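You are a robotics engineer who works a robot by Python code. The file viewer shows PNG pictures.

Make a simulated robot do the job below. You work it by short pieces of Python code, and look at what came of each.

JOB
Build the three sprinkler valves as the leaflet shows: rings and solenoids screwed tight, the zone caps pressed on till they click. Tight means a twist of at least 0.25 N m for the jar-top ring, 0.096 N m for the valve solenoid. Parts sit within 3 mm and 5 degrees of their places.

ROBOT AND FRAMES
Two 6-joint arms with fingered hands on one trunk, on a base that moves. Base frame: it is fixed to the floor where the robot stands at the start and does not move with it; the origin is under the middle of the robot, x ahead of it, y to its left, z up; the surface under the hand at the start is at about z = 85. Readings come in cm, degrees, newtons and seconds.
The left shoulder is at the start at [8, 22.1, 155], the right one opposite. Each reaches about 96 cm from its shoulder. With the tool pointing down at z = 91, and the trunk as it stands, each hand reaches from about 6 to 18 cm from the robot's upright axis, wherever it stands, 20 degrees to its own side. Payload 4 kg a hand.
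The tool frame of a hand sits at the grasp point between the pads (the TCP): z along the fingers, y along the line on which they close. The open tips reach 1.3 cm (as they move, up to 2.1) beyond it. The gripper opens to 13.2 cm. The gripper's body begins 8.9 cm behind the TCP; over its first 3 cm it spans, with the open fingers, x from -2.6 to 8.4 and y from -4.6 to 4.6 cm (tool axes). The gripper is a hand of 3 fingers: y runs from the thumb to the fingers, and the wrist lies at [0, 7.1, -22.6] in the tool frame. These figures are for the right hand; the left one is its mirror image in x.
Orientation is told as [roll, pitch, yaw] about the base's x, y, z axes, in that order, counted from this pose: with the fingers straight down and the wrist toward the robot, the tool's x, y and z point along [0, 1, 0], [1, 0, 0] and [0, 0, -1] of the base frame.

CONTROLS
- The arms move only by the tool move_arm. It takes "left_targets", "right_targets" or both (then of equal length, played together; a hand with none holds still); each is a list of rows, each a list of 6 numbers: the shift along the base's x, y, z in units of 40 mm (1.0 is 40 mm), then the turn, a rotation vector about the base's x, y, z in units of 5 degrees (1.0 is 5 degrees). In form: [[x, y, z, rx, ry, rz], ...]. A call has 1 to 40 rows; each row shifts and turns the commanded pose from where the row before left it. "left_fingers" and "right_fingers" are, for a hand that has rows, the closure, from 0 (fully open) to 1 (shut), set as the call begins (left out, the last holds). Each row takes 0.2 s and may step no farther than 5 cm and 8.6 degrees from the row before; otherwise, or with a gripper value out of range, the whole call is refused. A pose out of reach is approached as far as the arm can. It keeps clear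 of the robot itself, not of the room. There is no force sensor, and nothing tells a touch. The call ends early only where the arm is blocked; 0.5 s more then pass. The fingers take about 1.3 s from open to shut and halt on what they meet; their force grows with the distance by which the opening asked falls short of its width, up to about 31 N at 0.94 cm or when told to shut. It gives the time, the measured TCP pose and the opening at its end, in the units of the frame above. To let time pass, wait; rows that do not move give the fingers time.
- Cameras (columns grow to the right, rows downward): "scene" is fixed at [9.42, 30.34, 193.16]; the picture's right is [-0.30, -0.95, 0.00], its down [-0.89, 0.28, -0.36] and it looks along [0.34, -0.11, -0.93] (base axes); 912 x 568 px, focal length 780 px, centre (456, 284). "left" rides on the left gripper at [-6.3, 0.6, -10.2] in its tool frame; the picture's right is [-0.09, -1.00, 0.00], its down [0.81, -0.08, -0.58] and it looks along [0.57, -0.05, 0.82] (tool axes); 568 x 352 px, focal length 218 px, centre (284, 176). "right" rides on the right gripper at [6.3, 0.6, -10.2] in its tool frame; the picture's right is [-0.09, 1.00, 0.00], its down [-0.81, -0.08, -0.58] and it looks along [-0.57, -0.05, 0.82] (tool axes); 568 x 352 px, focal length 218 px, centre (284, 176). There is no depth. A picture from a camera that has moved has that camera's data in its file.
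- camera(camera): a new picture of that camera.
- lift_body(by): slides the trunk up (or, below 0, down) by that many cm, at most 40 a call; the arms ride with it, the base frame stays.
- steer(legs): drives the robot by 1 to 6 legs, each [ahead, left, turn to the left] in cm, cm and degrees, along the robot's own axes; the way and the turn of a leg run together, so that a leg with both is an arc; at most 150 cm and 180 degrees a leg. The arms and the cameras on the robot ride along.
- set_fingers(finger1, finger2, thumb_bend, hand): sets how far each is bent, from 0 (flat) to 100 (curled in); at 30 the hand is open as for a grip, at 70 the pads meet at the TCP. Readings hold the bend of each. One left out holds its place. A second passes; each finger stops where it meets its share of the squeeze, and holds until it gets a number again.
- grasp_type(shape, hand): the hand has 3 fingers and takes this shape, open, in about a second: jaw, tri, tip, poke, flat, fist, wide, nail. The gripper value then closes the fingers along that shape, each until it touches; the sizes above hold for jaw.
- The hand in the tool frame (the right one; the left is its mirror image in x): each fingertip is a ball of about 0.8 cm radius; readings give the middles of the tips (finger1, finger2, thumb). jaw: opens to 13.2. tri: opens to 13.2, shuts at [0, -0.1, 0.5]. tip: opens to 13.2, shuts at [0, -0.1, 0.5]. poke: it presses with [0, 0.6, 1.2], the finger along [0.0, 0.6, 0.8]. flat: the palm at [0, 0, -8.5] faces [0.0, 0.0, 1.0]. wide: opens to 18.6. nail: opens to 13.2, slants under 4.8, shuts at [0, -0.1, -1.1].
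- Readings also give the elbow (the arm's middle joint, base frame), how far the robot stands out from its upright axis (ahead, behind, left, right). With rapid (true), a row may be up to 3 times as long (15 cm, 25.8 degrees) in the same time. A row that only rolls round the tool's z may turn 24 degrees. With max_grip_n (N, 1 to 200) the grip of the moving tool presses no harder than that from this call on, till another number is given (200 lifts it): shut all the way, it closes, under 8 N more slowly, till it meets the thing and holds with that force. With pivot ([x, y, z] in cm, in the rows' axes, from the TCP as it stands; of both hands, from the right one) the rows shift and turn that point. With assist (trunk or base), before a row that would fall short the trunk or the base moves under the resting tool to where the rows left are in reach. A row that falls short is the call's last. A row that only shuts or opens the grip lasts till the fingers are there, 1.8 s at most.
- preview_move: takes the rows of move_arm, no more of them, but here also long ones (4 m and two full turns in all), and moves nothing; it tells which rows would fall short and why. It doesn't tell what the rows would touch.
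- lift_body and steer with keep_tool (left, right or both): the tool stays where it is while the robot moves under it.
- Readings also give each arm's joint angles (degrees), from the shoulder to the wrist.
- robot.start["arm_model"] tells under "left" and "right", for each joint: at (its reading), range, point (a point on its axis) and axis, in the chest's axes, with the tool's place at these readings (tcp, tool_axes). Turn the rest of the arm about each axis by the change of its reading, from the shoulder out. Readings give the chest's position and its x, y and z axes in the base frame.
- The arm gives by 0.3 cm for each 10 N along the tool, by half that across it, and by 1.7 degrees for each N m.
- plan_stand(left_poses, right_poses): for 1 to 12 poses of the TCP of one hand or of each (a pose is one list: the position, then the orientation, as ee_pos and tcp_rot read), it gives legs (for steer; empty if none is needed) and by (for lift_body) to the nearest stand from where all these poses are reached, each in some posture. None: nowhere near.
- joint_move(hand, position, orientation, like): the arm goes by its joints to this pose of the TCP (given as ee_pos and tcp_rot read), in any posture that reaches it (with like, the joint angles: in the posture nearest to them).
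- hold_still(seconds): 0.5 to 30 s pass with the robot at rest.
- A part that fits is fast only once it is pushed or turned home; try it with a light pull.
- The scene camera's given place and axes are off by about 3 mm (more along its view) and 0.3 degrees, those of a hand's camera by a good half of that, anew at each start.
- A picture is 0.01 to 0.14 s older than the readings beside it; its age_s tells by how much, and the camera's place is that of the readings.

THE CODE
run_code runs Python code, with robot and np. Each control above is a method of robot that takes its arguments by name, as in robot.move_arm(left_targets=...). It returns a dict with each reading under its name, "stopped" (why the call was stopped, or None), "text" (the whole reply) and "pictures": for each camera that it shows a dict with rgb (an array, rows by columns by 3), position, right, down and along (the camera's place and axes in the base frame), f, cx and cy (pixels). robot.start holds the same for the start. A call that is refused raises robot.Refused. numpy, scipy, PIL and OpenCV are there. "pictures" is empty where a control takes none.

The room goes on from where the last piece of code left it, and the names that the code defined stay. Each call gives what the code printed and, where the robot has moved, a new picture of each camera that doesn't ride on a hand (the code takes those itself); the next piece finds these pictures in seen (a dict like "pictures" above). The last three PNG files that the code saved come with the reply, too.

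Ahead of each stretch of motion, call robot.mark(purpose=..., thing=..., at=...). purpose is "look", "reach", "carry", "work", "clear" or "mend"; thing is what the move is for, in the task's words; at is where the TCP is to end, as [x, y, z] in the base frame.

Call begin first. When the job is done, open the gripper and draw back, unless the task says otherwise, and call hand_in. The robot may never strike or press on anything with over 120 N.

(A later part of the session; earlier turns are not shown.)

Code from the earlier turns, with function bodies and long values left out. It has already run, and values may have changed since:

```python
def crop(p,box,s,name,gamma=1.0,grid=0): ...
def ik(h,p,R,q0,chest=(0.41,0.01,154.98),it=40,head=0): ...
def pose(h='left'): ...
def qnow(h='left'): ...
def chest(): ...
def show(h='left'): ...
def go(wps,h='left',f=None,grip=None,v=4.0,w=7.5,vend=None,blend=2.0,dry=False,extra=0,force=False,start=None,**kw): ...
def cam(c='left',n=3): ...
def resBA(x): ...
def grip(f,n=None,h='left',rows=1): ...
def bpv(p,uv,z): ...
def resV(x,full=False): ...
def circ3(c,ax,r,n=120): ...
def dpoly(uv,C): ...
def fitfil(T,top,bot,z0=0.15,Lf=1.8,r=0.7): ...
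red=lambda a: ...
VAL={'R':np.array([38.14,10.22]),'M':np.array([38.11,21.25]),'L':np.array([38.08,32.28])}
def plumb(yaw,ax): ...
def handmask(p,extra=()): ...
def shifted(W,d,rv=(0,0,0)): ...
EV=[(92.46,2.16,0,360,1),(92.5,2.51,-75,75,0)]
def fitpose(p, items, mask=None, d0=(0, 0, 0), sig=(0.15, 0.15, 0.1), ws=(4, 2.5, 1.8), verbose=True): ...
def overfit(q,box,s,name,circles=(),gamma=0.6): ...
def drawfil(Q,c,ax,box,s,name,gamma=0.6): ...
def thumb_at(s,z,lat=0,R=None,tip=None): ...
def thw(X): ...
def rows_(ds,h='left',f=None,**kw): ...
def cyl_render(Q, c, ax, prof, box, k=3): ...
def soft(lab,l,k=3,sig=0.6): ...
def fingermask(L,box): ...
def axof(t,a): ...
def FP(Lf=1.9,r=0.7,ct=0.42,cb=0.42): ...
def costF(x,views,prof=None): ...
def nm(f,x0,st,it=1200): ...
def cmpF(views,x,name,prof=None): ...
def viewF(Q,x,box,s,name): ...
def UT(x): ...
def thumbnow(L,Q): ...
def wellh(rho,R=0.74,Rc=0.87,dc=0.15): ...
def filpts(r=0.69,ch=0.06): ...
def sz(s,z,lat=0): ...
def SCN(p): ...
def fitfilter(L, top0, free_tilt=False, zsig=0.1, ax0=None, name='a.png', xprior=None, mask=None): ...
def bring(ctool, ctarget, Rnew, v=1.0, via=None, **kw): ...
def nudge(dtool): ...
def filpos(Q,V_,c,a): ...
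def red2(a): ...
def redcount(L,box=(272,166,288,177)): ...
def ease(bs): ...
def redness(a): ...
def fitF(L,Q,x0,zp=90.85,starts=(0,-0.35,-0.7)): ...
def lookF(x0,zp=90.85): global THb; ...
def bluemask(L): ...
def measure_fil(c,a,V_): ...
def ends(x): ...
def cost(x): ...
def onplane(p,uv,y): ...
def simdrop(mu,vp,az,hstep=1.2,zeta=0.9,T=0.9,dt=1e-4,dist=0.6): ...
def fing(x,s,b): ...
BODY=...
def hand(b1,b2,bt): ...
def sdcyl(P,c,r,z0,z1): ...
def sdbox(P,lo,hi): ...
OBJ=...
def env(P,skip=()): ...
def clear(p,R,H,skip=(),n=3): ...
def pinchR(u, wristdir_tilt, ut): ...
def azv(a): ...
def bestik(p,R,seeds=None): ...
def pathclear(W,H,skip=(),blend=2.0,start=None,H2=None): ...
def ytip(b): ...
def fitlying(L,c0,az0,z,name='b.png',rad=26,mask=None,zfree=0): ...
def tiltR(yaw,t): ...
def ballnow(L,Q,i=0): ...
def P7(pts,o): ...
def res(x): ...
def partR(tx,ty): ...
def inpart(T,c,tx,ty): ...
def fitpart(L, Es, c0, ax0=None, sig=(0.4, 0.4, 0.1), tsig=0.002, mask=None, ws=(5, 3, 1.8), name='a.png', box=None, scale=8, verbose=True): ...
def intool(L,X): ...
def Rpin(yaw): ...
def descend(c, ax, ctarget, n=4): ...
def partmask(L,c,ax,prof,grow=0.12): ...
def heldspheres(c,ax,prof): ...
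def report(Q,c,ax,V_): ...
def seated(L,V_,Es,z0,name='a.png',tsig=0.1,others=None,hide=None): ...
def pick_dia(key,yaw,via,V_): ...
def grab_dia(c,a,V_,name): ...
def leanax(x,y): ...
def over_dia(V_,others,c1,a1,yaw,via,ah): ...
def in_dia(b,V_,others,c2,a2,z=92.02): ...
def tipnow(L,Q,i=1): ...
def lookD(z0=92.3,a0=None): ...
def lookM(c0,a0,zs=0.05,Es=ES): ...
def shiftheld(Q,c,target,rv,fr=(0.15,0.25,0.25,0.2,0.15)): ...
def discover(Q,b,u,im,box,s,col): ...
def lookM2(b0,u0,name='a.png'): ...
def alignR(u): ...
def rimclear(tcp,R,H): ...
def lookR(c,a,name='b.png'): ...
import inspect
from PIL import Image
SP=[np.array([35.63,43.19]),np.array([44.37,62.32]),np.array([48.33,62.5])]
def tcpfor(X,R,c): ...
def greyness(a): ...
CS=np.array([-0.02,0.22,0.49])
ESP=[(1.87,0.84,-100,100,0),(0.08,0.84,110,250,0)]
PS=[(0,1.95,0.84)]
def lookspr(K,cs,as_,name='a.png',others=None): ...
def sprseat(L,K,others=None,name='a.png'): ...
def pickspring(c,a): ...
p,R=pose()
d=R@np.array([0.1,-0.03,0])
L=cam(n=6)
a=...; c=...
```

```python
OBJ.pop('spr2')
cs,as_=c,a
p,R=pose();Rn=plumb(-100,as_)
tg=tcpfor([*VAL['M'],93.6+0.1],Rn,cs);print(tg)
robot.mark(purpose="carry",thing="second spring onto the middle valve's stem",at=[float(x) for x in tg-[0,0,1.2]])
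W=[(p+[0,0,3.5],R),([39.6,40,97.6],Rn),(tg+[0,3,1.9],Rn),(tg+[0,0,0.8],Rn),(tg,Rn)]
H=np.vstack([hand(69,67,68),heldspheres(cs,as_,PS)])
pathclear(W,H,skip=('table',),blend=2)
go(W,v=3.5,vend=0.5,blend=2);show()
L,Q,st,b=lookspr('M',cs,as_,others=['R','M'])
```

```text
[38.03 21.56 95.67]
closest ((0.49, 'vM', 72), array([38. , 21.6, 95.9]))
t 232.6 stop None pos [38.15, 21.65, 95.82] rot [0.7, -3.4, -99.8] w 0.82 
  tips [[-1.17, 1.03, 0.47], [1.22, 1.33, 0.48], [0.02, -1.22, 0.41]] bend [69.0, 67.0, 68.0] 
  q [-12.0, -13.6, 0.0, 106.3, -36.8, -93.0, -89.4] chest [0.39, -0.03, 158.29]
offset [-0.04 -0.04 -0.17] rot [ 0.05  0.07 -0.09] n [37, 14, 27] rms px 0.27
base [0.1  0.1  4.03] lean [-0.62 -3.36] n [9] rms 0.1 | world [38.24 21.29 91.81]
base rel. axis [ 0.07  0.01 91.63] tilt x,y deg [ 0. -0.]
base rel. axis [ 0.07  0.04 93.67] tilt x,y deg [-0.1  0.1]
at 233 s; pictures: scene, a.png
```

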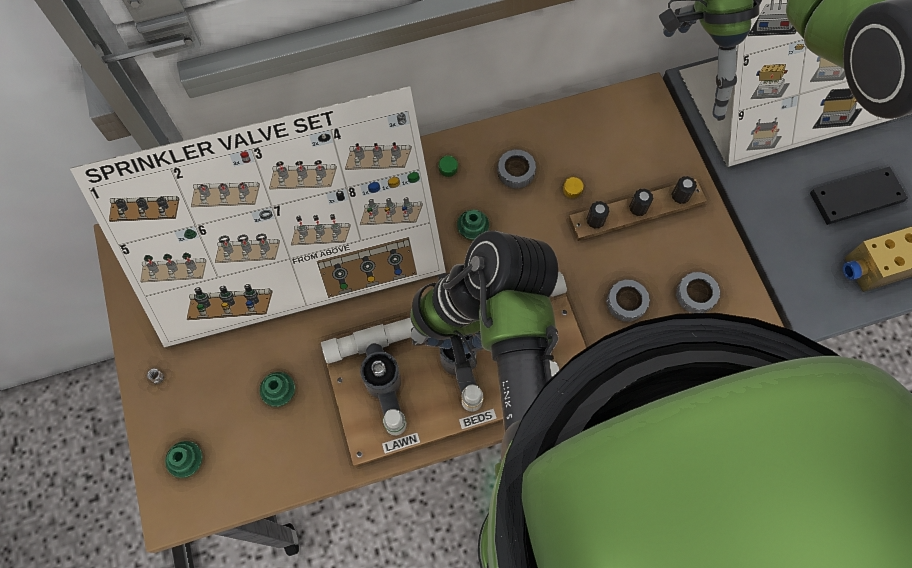

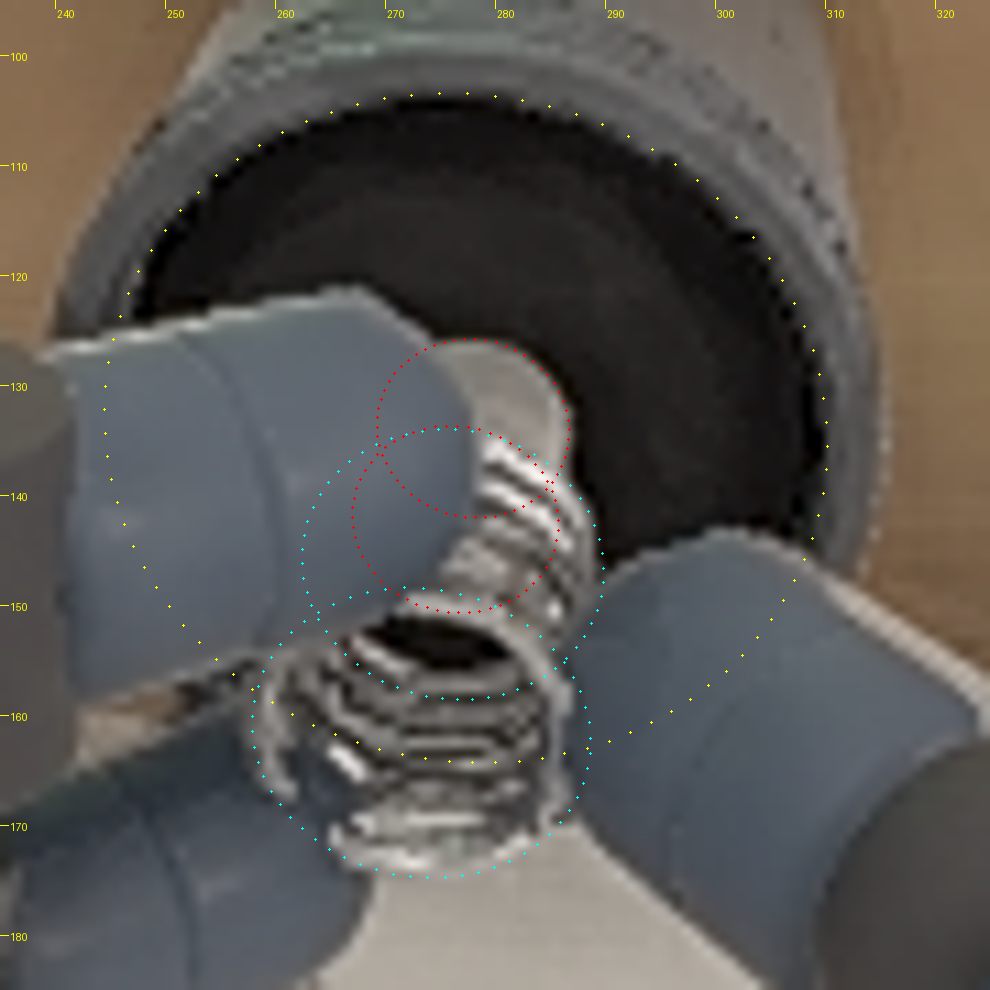

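```python
rows_([(0,0,-0.2),(0,0,-0.2),(0,0,-0.2),(0,0,-0.25),(0,0,-0.25),(0,0,-0.15)]);show()
L,Q,st,b=lookspr('M',cs,as_,others=['R','M'])
```

```text
t 234.0 stop None pos [38.02, 21.51, 94.58] rot [0.7, -3.4, -99.8] w 0.82 
  tips [[-1.17, 1.03, 0.47], [1.22, 1.33, 0.48], [0.02, -1.22, 0.41]] bend [69.0, 67.0, 68.0] 
  q [-12.2, -13.5, 0.0, 104.3, -36.8, -91.5, -88.1] chest [0.39, -0.02, 158.29]
offset [ 0.06  0.   -0.11] rot [ 0.01  0.08 -0.08] n [36, 13, 21, 5] rms px 0.35
numpy/_core/fromnumeric.py:3860: RuntimeWarning: Mean of empty slice.
  return _methods._mean(a, axis=axis, dtype=dtype,
numpy/_core/_methods.py:144: RuntimeWarning: invalid value encountered in scalar divide
  ret = ret.dtype.type(ret / rcount)
base [0.06 0.08 2.84] lean [-0.62 -3.4 ] n [0] rms nan | world [38.07 21.25 91.75]
base rel. axis [-0.    0.   91.63] tilt x,y deg [-0.  0.]
base rel. axis [ 0.04 -0.06 92.49] tilt x,y deg [-0.1  0.1]
at 234 s; pictures: scene, a.png
```

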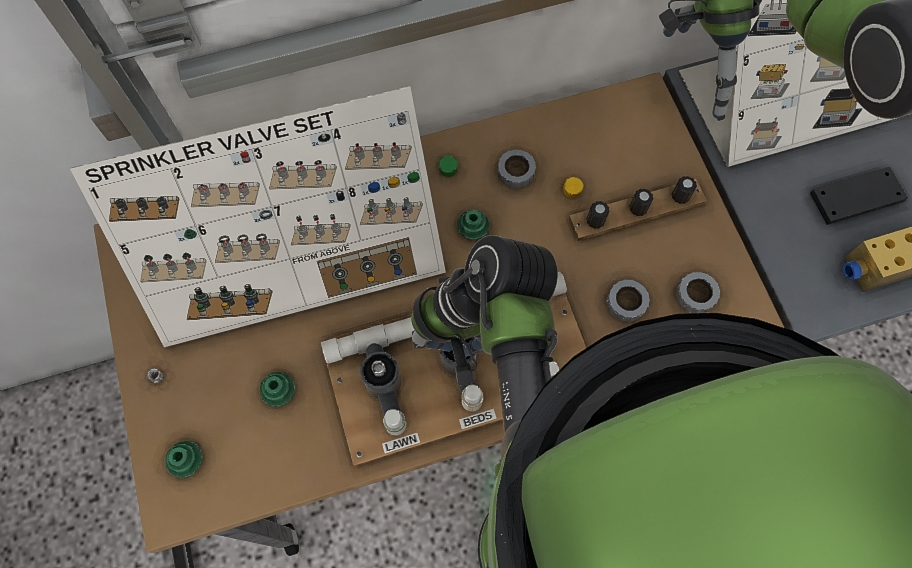

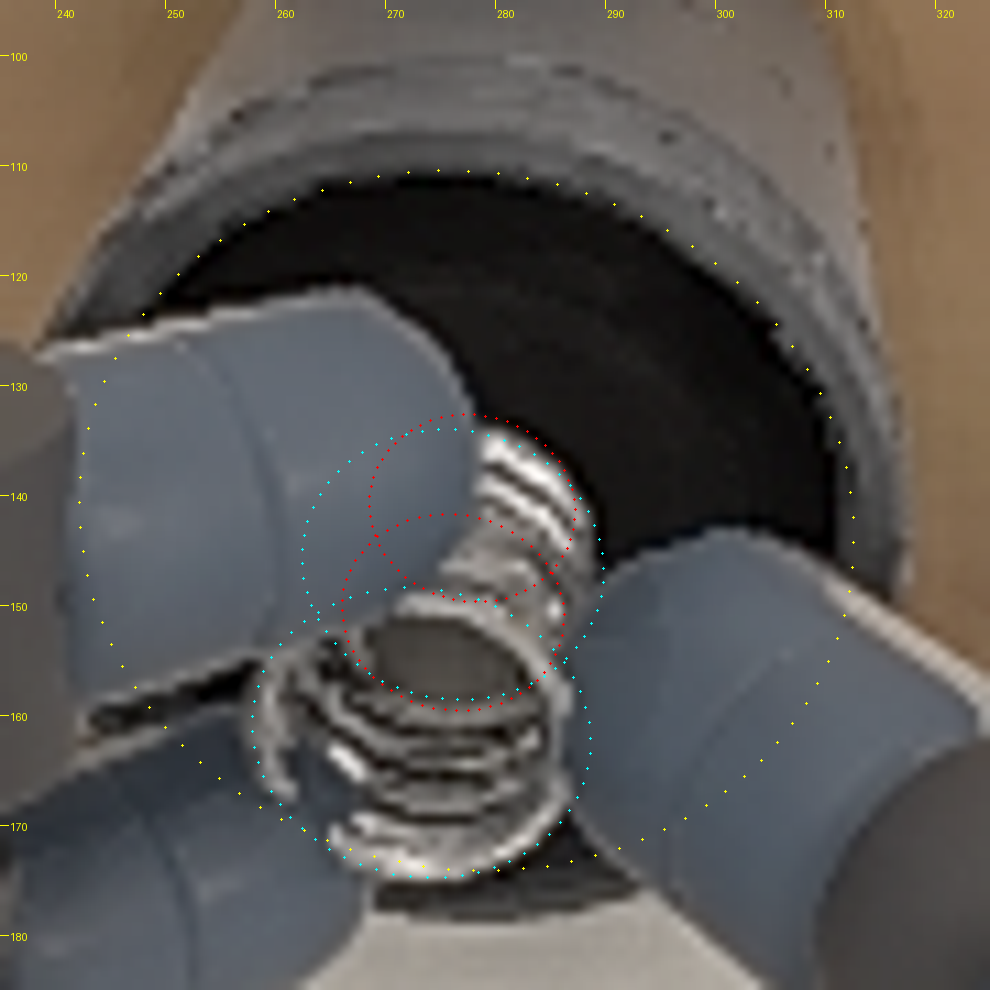

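```python
robot.mark(purpose="clear",thing="second spring",at=[38.1,21.5,97.2])
rows_([(0,0,0),(0,0,0),(0,0,0),(0,0,0.3),(0,0,0.9),(0,0,1.0),(0,0,0.5)],f=0.76);show()
L=cam(n=6)
Q=sprseat(L,'M',['R','M'])
```

```text
t 236.7 stop None pos [38.04, 21.61, 97.19] rot [0.7, -3.4, -99.8] w 3.25 
  tips [[-1.21, 2.24, 0.46], [1.14, 2.48, 0.51], [0.01, -2.47, 0.37]] bend [61.0, 60.0, 60.0] 
  q [-12.2, -13.8, 0.0, 108.9, -36.9, -95.0, -90.7] chest [0.39, -0.03, 158.29]
base [0.08 0.01 5.07] lean [-1.01 -3.57] n [16, 10] rms 0.19 | world [38.12 21.28 92.13]
base rel. axis [-0.   -0.03 91.98] tilt x,y deg [ 0.5 -0.1]
at 237 s; pictures: scene, a.png
```

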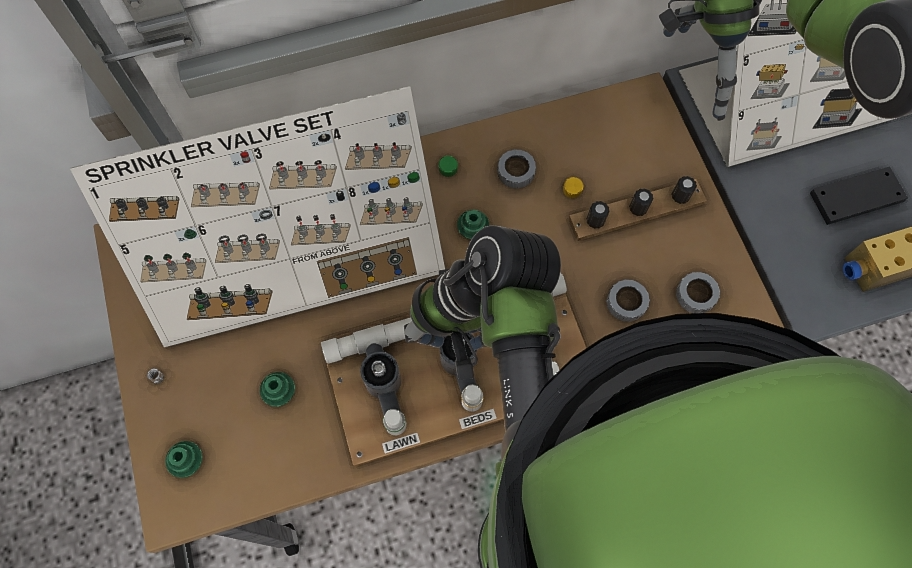

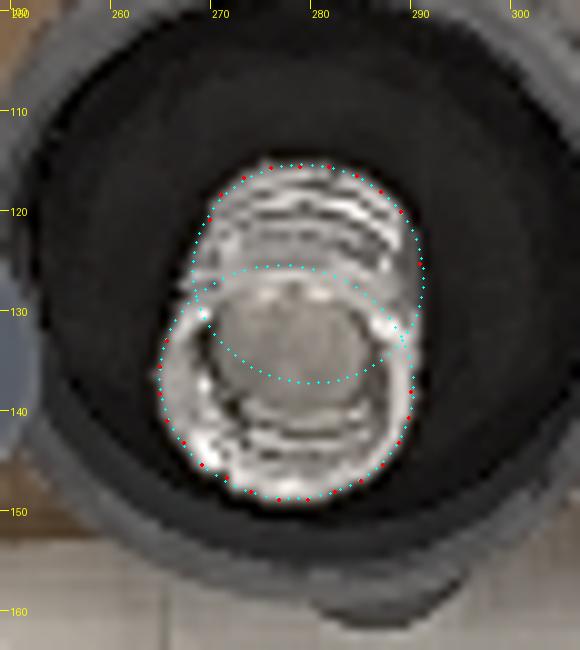

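```python
OBJ['vM']=(OBJ['vM'][0],[(2.6,92.5),(0.85,94.0)])
R=tiltR(-104,2.9);tg=tcpfor([*(SP[2]+[0.1,0.15]),86.6],R,CS)
print(ik('left',tg,R,qnow('left'),chest()),clear(tg,R,hand(60,60,60),skip=('spr1','table'),n=3))
W=[([39.5,37,97.3],R),([47.0,59.5,93],R),(tg+[0,0,2.6],R)]
pathclear(W,hand(60,60,60),blend=3)
robot.mark(purpose="reach",thing="third spring",at=[float(x) for x in tg])
go(W,blend=3,vend=1.0);show()
L=cam(n=6)
c0=L['R'].T@(np.r_[SP[2]+[0.1,0.15],85.1]-L['tcp']);print(c0)
c,a=fitpart(L,ESP,c0,sig=(0.3,0.3,0.15),ws=(5,3,1.5),name='a.png')
```

```text
(array([  41.9 ,   33.96,   28.14,  -35.67,  -35.45, -121.31]), np.float64(0.0005196425481756707)) [(2.62, 'leaflet', 15), (7.84, 'bon2', 2), (10.85, 'bon1', 6)]
closest ((1.43, 'vL', 43), array([38.8, 29.2, 97.2]))
t 241.1 stop None pos [48.54, 62.83, 89.76] rot [0.1, -3.0, -104.0] w 3.25 
  tips [[-1.21, 2.24, 0.46], [1.14, 2.48, 0.51], [0.01, -2.47, 0.37]] bend [61.0, 60.0, 60.0] 
  q [42.0, 27.7, 0.0, 44.6, -29.1, -43.9, -129.8] chest [0.56, 0.13, 158.25]
[-0.07 -0.04  4.66]
base [ 0.08 -0.04  4.74] lean [-0.1 -3. ] n [16, 6] rms 0.44 | world [48.57 62.61 85.02]
at 241 s; pictures: scene, a.png
```

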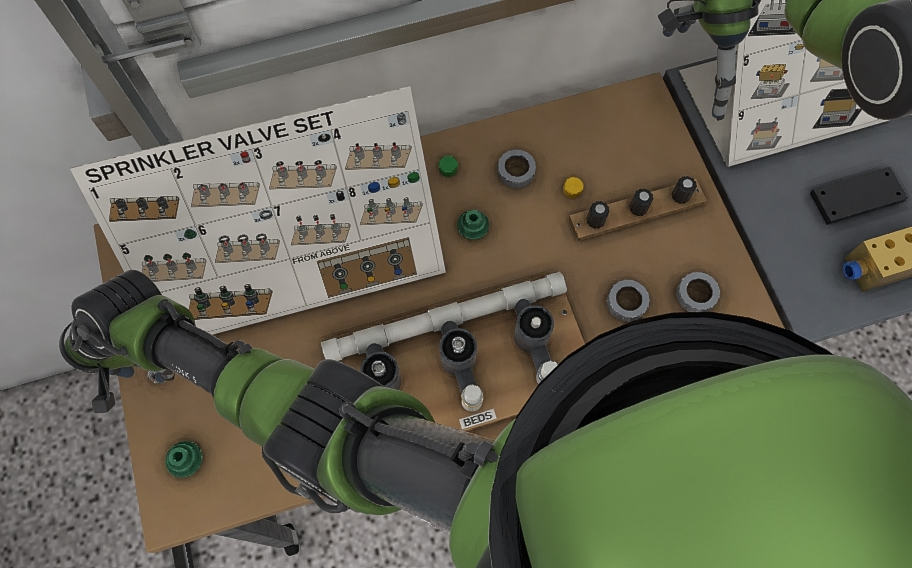

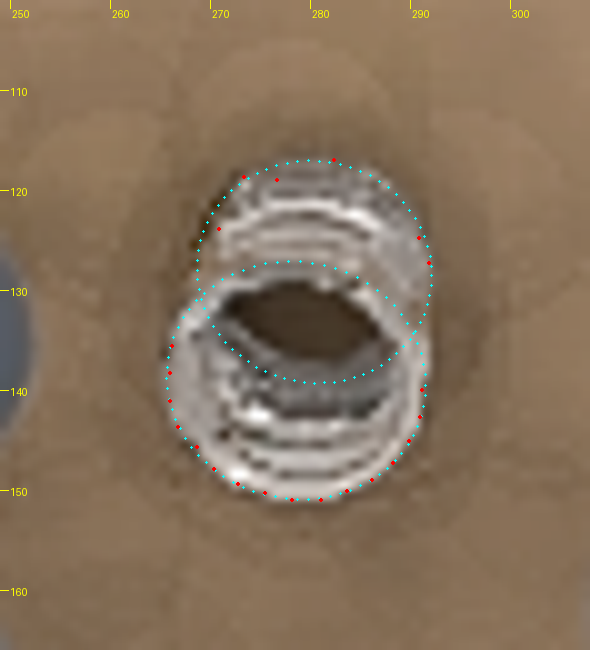

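```python
T0=[-0.03,0.15,1.97]
rows_(descend(c,a,T0));show()
L=cam(n=4)
c,a=fitpart(L,ESP,T0,sig=(0.2,0.2,0.1),ws=(3,2,1.5),name='b.png')
if np.hypot(c[0]-T0[0],c[1]-T0[1])<0.2 and 1.8<c[2]<2.07 and pose()[0][2]<87.22:
    grip(0.97,6);show();L=cam(n=6)
    c,a=fitpart(L,ESP,c,ax0=a,sig=(0.2,0.2,0.02),tsig=0.05,ws=(3,2,1.5),mask=bluemask(L)&handmask(L),name='a.png',box=(245,120,305,180),scale=14)
```

```text
t 243.2 stop None pos [48.65, 62.86, 87.07] rot [0.0, -3.0, -104.0] w 3.25 
  tips [[-1.21, 2.24, 0.46], [1.14, 2.48, 0.51], [0.01, -2.47, 0.37]] bend [61.0, 60.0, 60.0] 
  q [41.9, 32.1, 0.0, 31.9, -34.3, -36.8, -122.9] chest [0.56, 0.14, 158.25]
base [-0.06  0.07  1.93] lean [-0.   -3.01] n [16, 10] rms 0.3 | world [48.55 62.7  85.15]
t 244.8 stop None pos [48.69, 62.85, 87.06] rot [0.0, -3.0, -104.0] w 0.95 
  tips [[-1.29, 1.53, 0.41], [1.27, 1.13, 0.47], [0.02, -1.02, 0.28]] bend [66.0, 68.0, 68.0] 
  q [41.9, 32.2, 0.0, 31.7, -34.4, -36.8, -122.8] chest [0.58, 0.16, 158.25]
base [-0.04  0.29  1.93] lean [ 0.35 -3.91] n [6, 8] rms 0.26 | world [48.55 62.48 85.15]
at 245 s; pictures: scene, b.png, a.png
```

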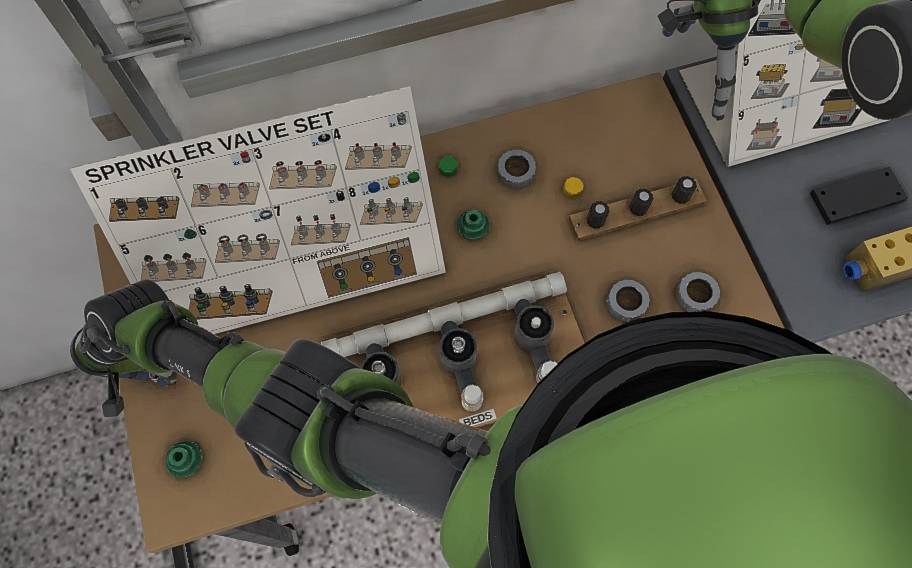

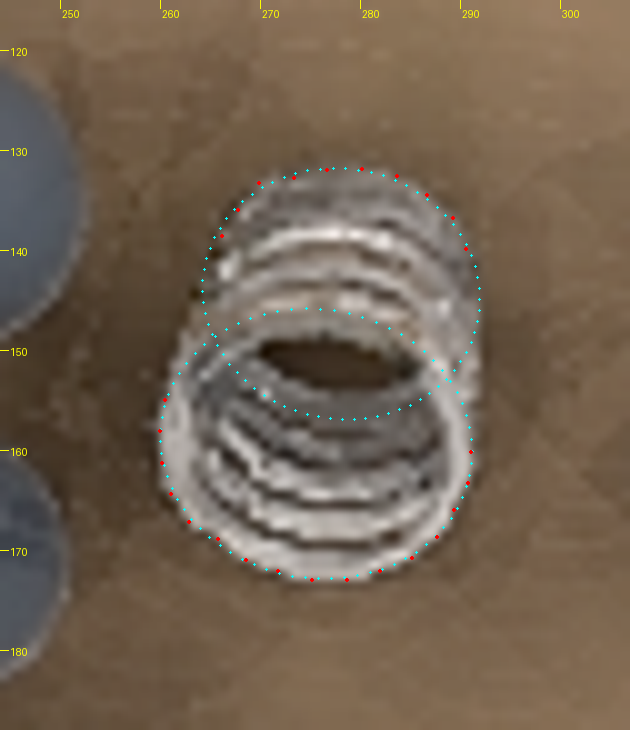

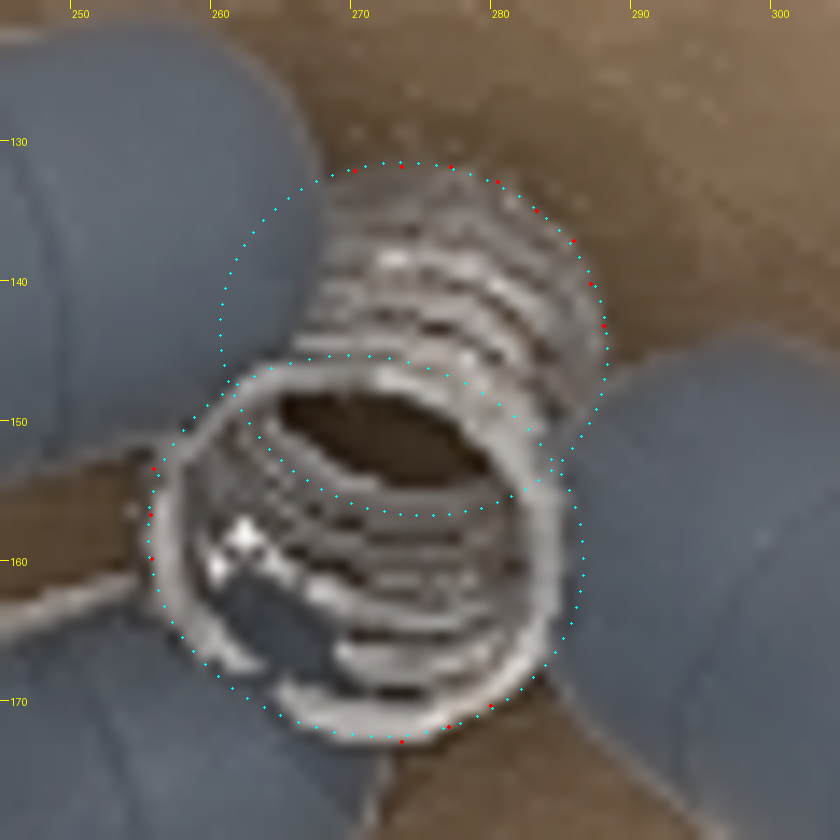

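```python
OBJ.pop('spr1')
cs,as_=c,a
p,R=pose();Rn=plumb(-104,as_)
tg=tcpfor([VAL['R'][0]-0.03,VAL['R'][1]-0.03,93.6+0.1],Rn,cs);print(tg)
robot.mark(purpose="carry",thing="third spring onto the right valve's stem",at=[float(x) for x in tg-[0,0,1.2]])
W=[(p+[0,0,3.5],R),([39.8,39,97.6],Rn),(tg+[0,3,1.9],Rn),(tg+[0,0,0.8],Rn),(tg,Rn)]
H=np.vstack([hand(66,68,68),heldspheres(cs,as_,PS)])
pathclear(W,H,skip=('table',),blend=2)
go(W,v=3.5,vend=0.5,blend=2);show()
L,Q,st,b=lookspr('R',cs,as_,others=['R','M'])
```

```text
[38.27 10.58 95.6 ]
closest ((0.58, 'vR', 70), array([38.3, 10.6, 95.9]))
t 250.1 stop None pos [38.23, 10.56, 95.54] rot [-0.5, -3.5, -103.9] w 0.73 
  tips [[-1.19, 1.26, 0.41], [1.18, 1.02, 0.52], [0.05, -1.11, 0.34]] bend [67.0, 69.0, 69.0] 
  q [-30.7, -7.2, 0.0, 100.3, -35.5, -102.6, -78.4] chest [0.36, -0.01, 158.25]
offset [ 0.02 -0.04 -0.03] rot [-0.22  0.08  0.24] n [25, 57, 21] rms px 0.38
base [0.03 0.08 3.89] lean [ 0.53 -3.74] n [12] rms 0.09 | world [38.15 10.26 91.66]
base rel. axis [ 0.02 -0.04 91.63] tilt x,y deg [ 0. -0.]
base rel. axis [-0.06 -0.1  93.61] tilt x,y deg [ 0.1 -0.2]
at 250 s; pictures: scene, a.png
```

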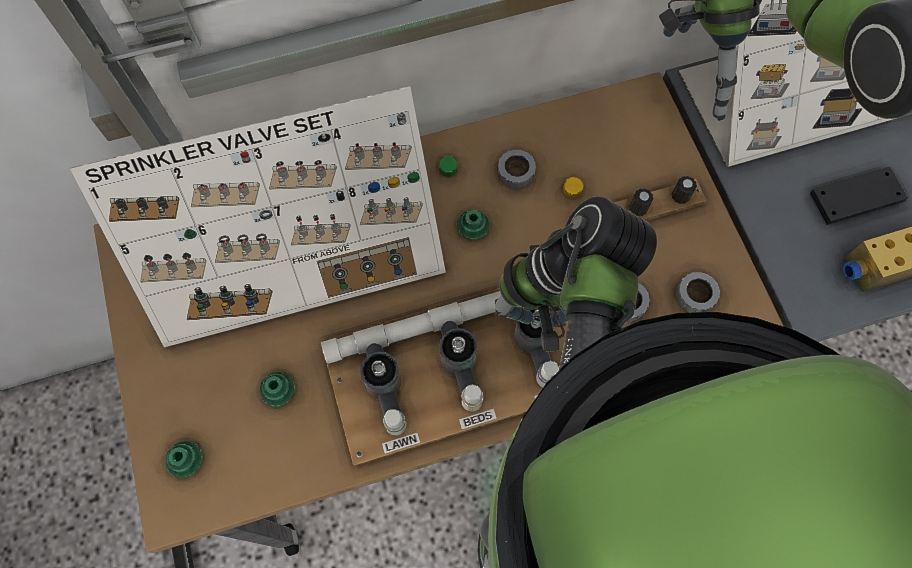

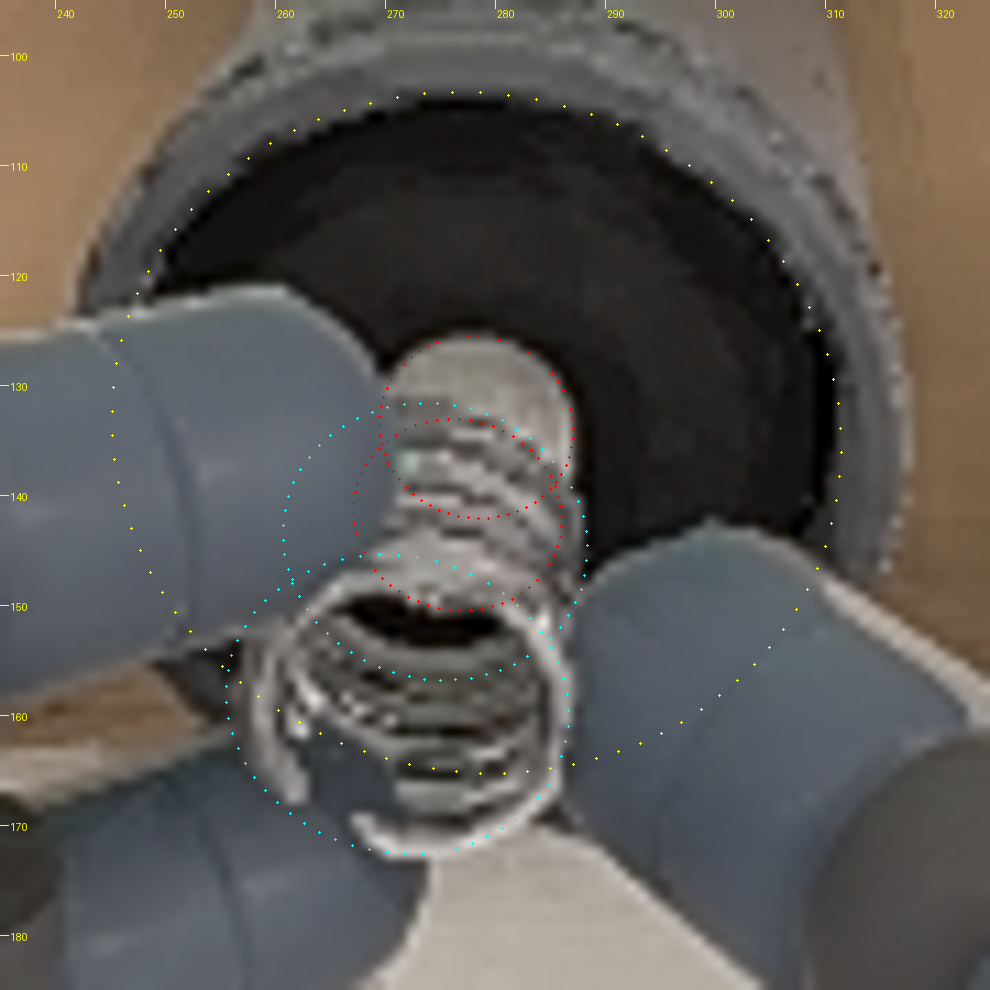

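```python
rows_([(0.05,0.04,-0.1),(0.03,0.02,-0.12),(0,0,-0.06)]);show()
as_=np.array([0.005,-np.tan(np.radians(1.6)),1]);as_/=np.linalg.norm(as_)
L,Q,st,b=lookspr('R',cs,as_,others=['R','M'])
```

```text
t 251.1 stop None pos [38.31, 10.64, 95.3] rot [-0.5, -3.5, -103.9] w 0.69 
  tips [[-1.19, 1.26, 0.41], [1.19, 1.12, 0.53], [0.05, -1.11, 0.34]] bend [67.0, 69.0, 69.0] 
  q [-30.4, -7.2, 0.0, 99.9, -35.5, -102.1, -78.4] chest [0.37, -0.01, 158.25]
offset [-0.01  0.04 -0.03] rot [-0.24  0.09  0.12] n [24, 57, 24] rms px 0.42
base [-0.    0.26  3.66] lean [ 0.53 -3.76] n [10] rms 0.11 | world [38.16 10.18 91.66]
base rel. axis [-0.   -0.04 91.63] tilt x,y deg [ 0. -0.]
base rel. axis [-0.01  0.04 93.36] tilt x,y deg [0.7 2. ]
at 251 s; pictures: scene, a.png
```

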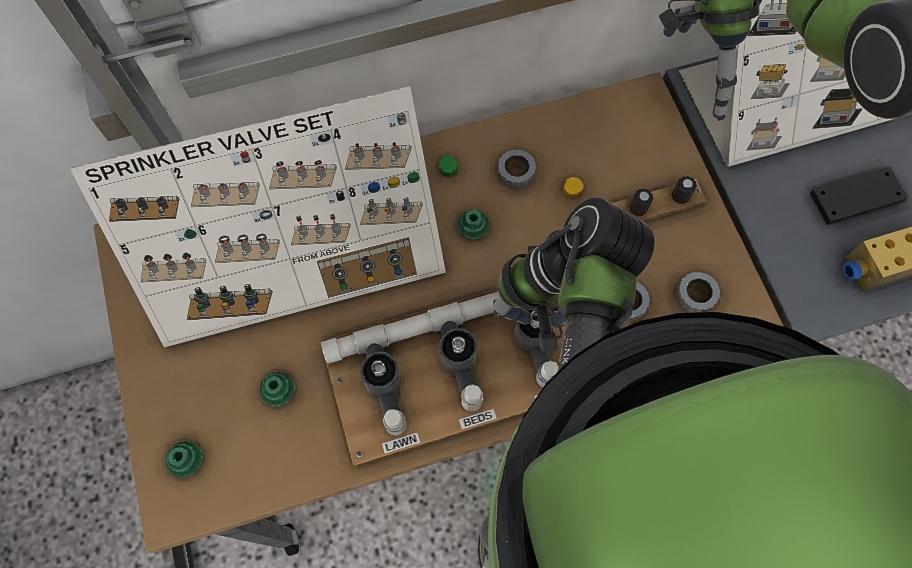

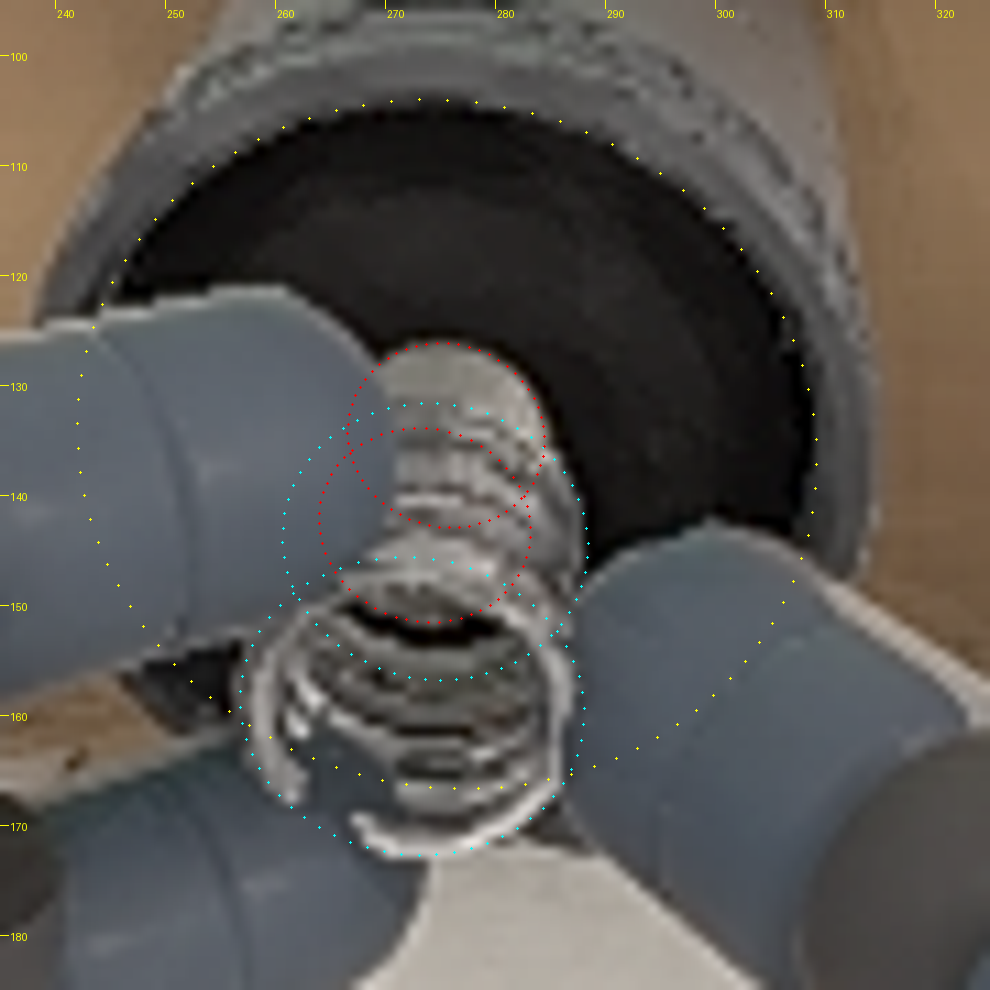

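```python
rows_([(0,-0.06,-0.04),(0,-0.01,-0.15),(0,0,-0.2),(0,-0.01,-0.22),(0,-0.01,-0.2),(0,0,-0.12)]);show()
L,Q,st,b=lookspr('R',cs,as_,others=['R','M'])
```

```text
t 252.7 stop None pos [38.34, 10.53, 94.24] rot [-0.5, -3.5, -103.9] w 0.67 
  tips [[-1.18, 1.46, 0.46], [1.19, 1.12, 0.53], [0.05, -1.11, 0.34]] bend [67.0, 68.0, 69.0] 
  q [-30.5, -7.0, 0.0, 98.1, -35.3, -100.9, -77.3] chest [0.36, -0.01, 158.25]
offset [ 0.02  0.05 -0.02] rot [-0.02  0.14  0.34] n [20, 4, 57, 24] rms px 0.32
base [-0.08  0.27  2.6 ] lean [ 0.63 -3.55] n [0] rms nan | world [38.13 10.14 91.66]
base rel. axis [ 0.    0.   91.63] tilt x,y deg [ 0. -0.]
base rel. axis [ 0.05  0.01 92.3 ] tilt x,y deg [0.8 1.8]
at 253 s; pictures: scene, a.png
```

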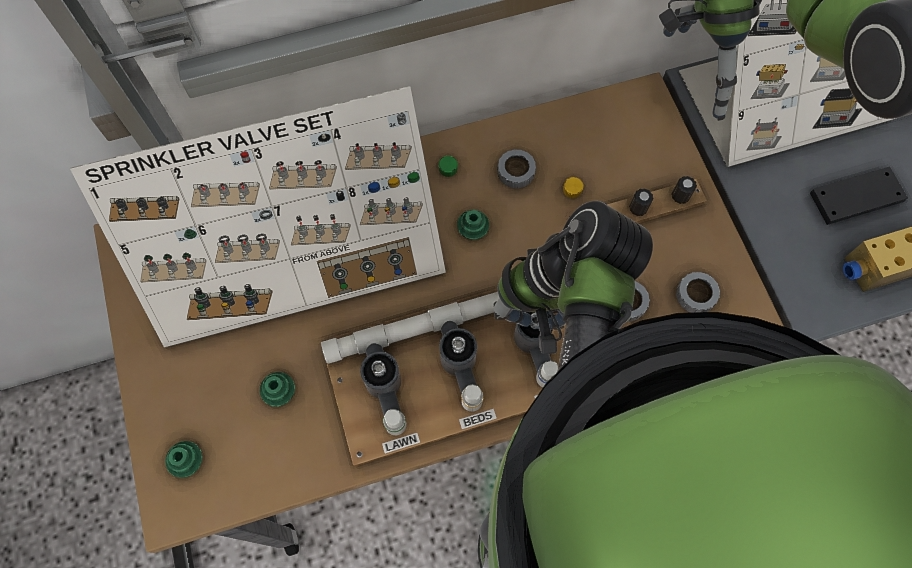

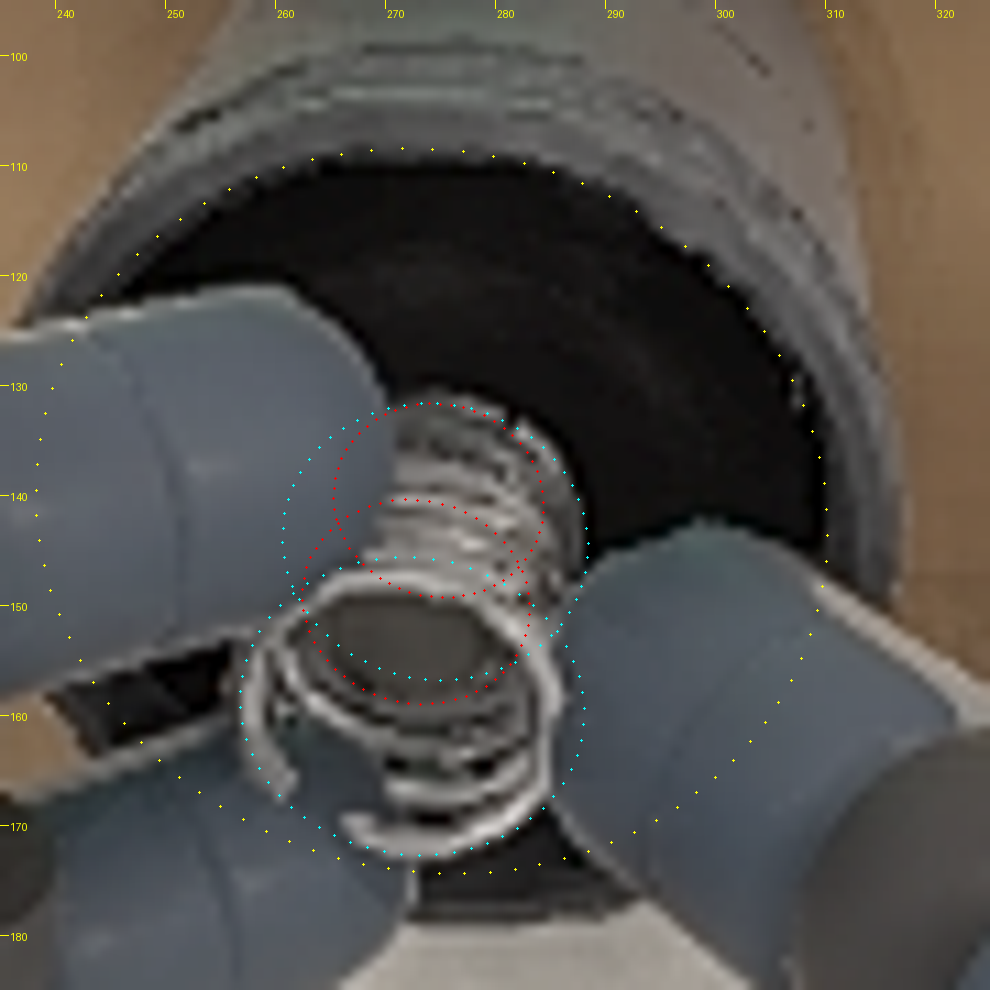

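```python
robot.mark(purpose="clear",thing="third spring",at=[38.3,10.5,97.0])
rows_([(0,0,0),(0,0,0),(0,0,0),(0,0,0.3),(0,0,0.9),(0,0,1.0),(0,0,0.5)],f=0.74);show()
L=cam(n=6)
Q=sprseat(L,'R',['R','M'])
OBJ['vR']=(OBJ['vR'][0],[(2.6,92.5),(0.85,94.0)])
Image.fromarray(np.clip(L['rgb'],0,255).astype(np.uint8)).resize((1136,704)).save('b.png')
```

```text
t 255.5 stop None pos [38.38, 10.59, 97.0] rot [-0.5, -3.5, -103.9] w 3.34 
  tips [[-1.14, 2.56, 0.47], [1.22, 2.51, 0.49], [0.05, -2.6, 0.39]] bend [60.0, 60.0, 60.0] 
  q [-30.6, -7.1, 0.0, 102.6, -35.9, -104.5, -79.9] chest [0.37, -0.01, 158.25]
base [-0.07 -0.03  5.02] lean [ 1.57 -4.33] n [16, 4] rms 0.26 | world [38.21 10.35 91.99]
base rel. axis [ 0.02  0.03 91.88] tilt x,y deg [-0.6 -0.5]
at 255 s; pictures: scene, a.png, b.png
```

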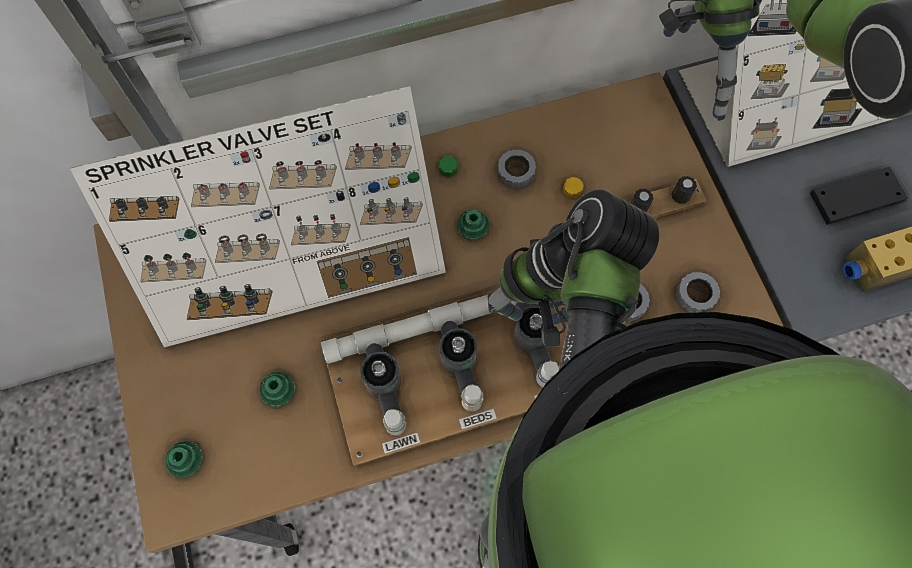

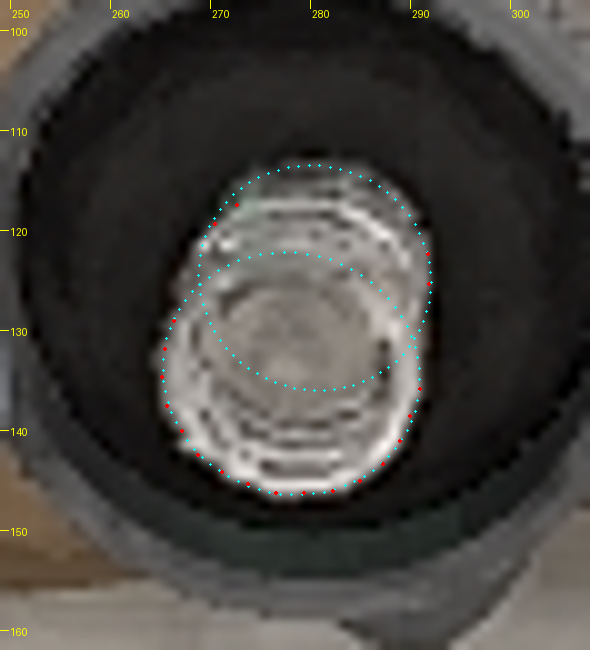

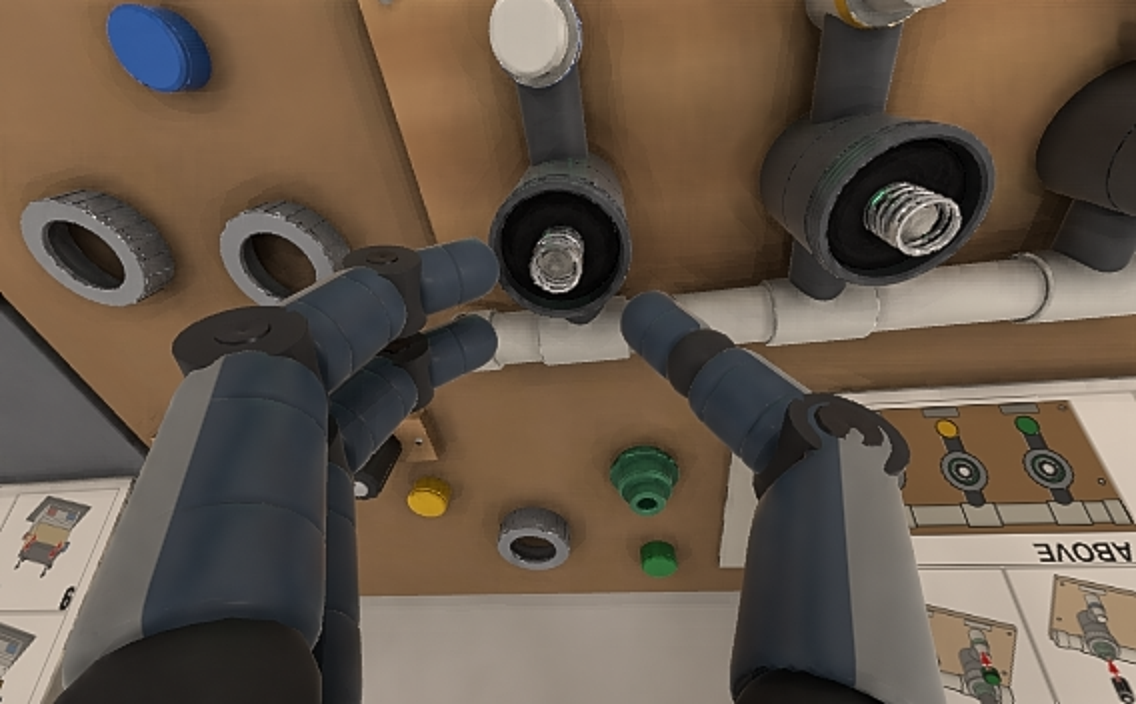

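```python
Lb=cam(n=10)
crop(Lb,(298,215,348,265),18,'a.png',0.6,10)
for yaw in (-104,-120,-135,-150):
    R=tiltR(yaw,2.7);tg=tcpfor([57.67,12.73,87.9],R,[0,0.15,0.49])
    q,e=ik('left',tg,R,qnow('left'),chest())
    print(yaw,tg,q.round(),round(e,2),clear(tg,R,hand(56,56,56),skip=('bon3',),n=3))
```

```text
-104 [57.71 12.9  88.38] [-17.  25.  46. -38. -77. -76.] 0.0 [(0.25, 'leaflet', 38), (1.37, 'table', 43), (5.01, 'ring1', 17)]
-120 [57.76 12.88 88.38] [-17.  22.  52. -39. -69. -90.] 0.0 [(0.9, 'leaflet', 45), (1.37, 'table', 43), (5.74, 'ring1', 15)]
-135 [57.79 12.85 88.38] [ -16.   19.   56.  -38.  -61. -104.] 0.0 [(0.81, 'leaflet', 45), (1.37, 'table', 43), (6.18, 'capG', 33)]
-150 [57.82 12.82 88.38] [ -15.   16.   60.  -33.  -53. -120.] 0.0 [(1.37, 'table', 43), (1.39, 'leaflet', 45), (5.37, 'capG', 34)]
at 255 s; pictures: a.png
```

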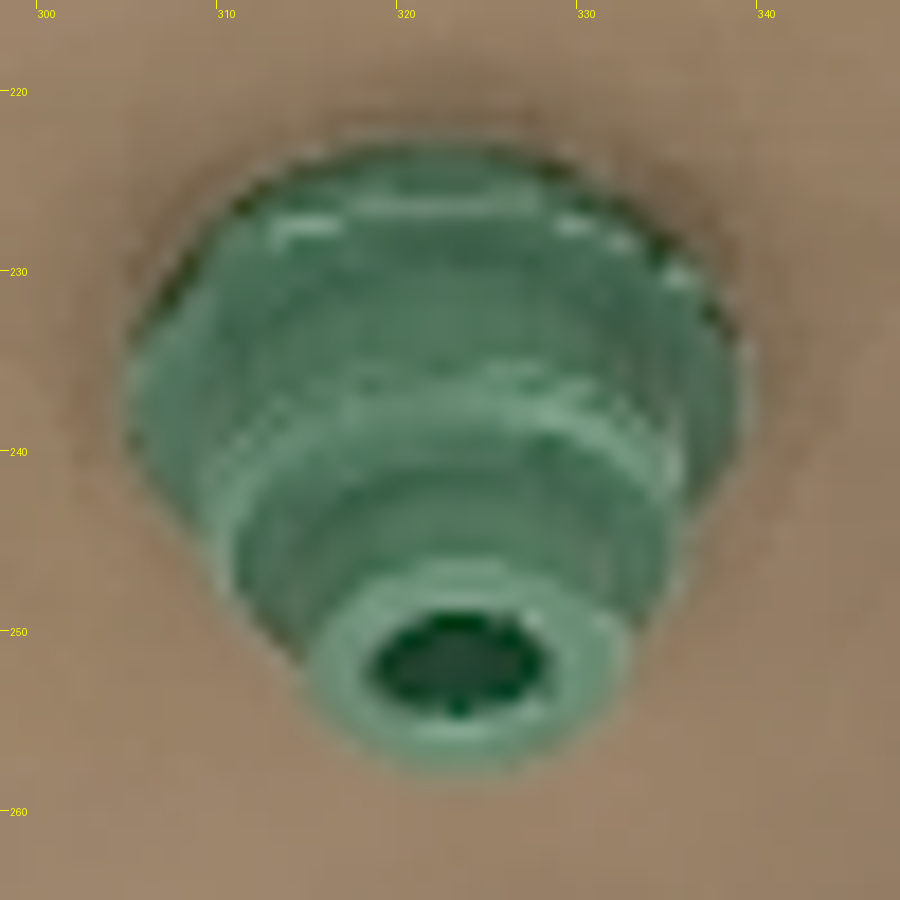

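```python
print(np.array(BODY))
Qb=fitpose(Lb,[(VAL[k],EV) for k in 'RM'],handmask(Lb))
S=cam('scene',8)
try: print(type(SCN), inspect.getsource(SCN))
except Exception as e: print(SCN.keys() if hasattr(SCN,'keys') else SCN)
crop(S,(450,200,500,250),16,'a.png',0.7,10)
crop(S,(380,70,480,300),4,'b.png',0.8,10)
crop(Lb,(340,190,400,300),8,'c.png',0.8,10)
```

```text
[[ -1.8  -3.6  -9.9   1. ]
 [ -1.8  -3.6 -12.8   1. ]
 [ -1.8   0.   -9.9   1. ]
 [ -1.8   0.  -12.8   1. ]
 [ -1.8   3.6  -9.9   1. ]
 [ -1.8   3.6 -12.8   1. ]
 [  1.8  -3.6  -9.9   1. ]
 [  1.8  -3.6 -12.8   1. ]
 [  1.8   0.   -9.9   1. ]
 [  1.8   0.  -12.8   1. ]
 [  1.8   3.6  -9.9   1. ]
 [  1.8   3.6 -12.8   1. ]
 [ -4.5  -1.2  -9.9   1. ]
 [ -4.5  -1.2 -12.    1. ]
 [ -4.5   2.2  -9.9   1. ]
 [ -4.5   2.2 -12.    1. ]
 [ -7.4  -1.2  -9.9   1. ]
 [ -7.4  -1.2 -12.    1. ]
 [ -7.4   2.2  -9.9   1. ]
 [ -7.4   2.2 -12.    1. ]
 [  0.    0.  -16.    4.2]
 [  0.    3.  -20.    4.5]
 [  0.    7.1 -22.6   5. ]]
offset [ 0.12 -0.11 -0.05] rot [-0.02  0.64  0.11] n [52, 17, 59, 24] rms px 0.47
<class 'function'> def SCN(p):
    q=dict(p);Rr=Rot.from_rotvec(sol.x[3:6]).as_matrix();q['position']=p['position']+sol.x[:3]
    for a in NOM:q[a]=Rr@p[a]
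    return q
at 255 s; pictures: a.png, b.png, c.png
```

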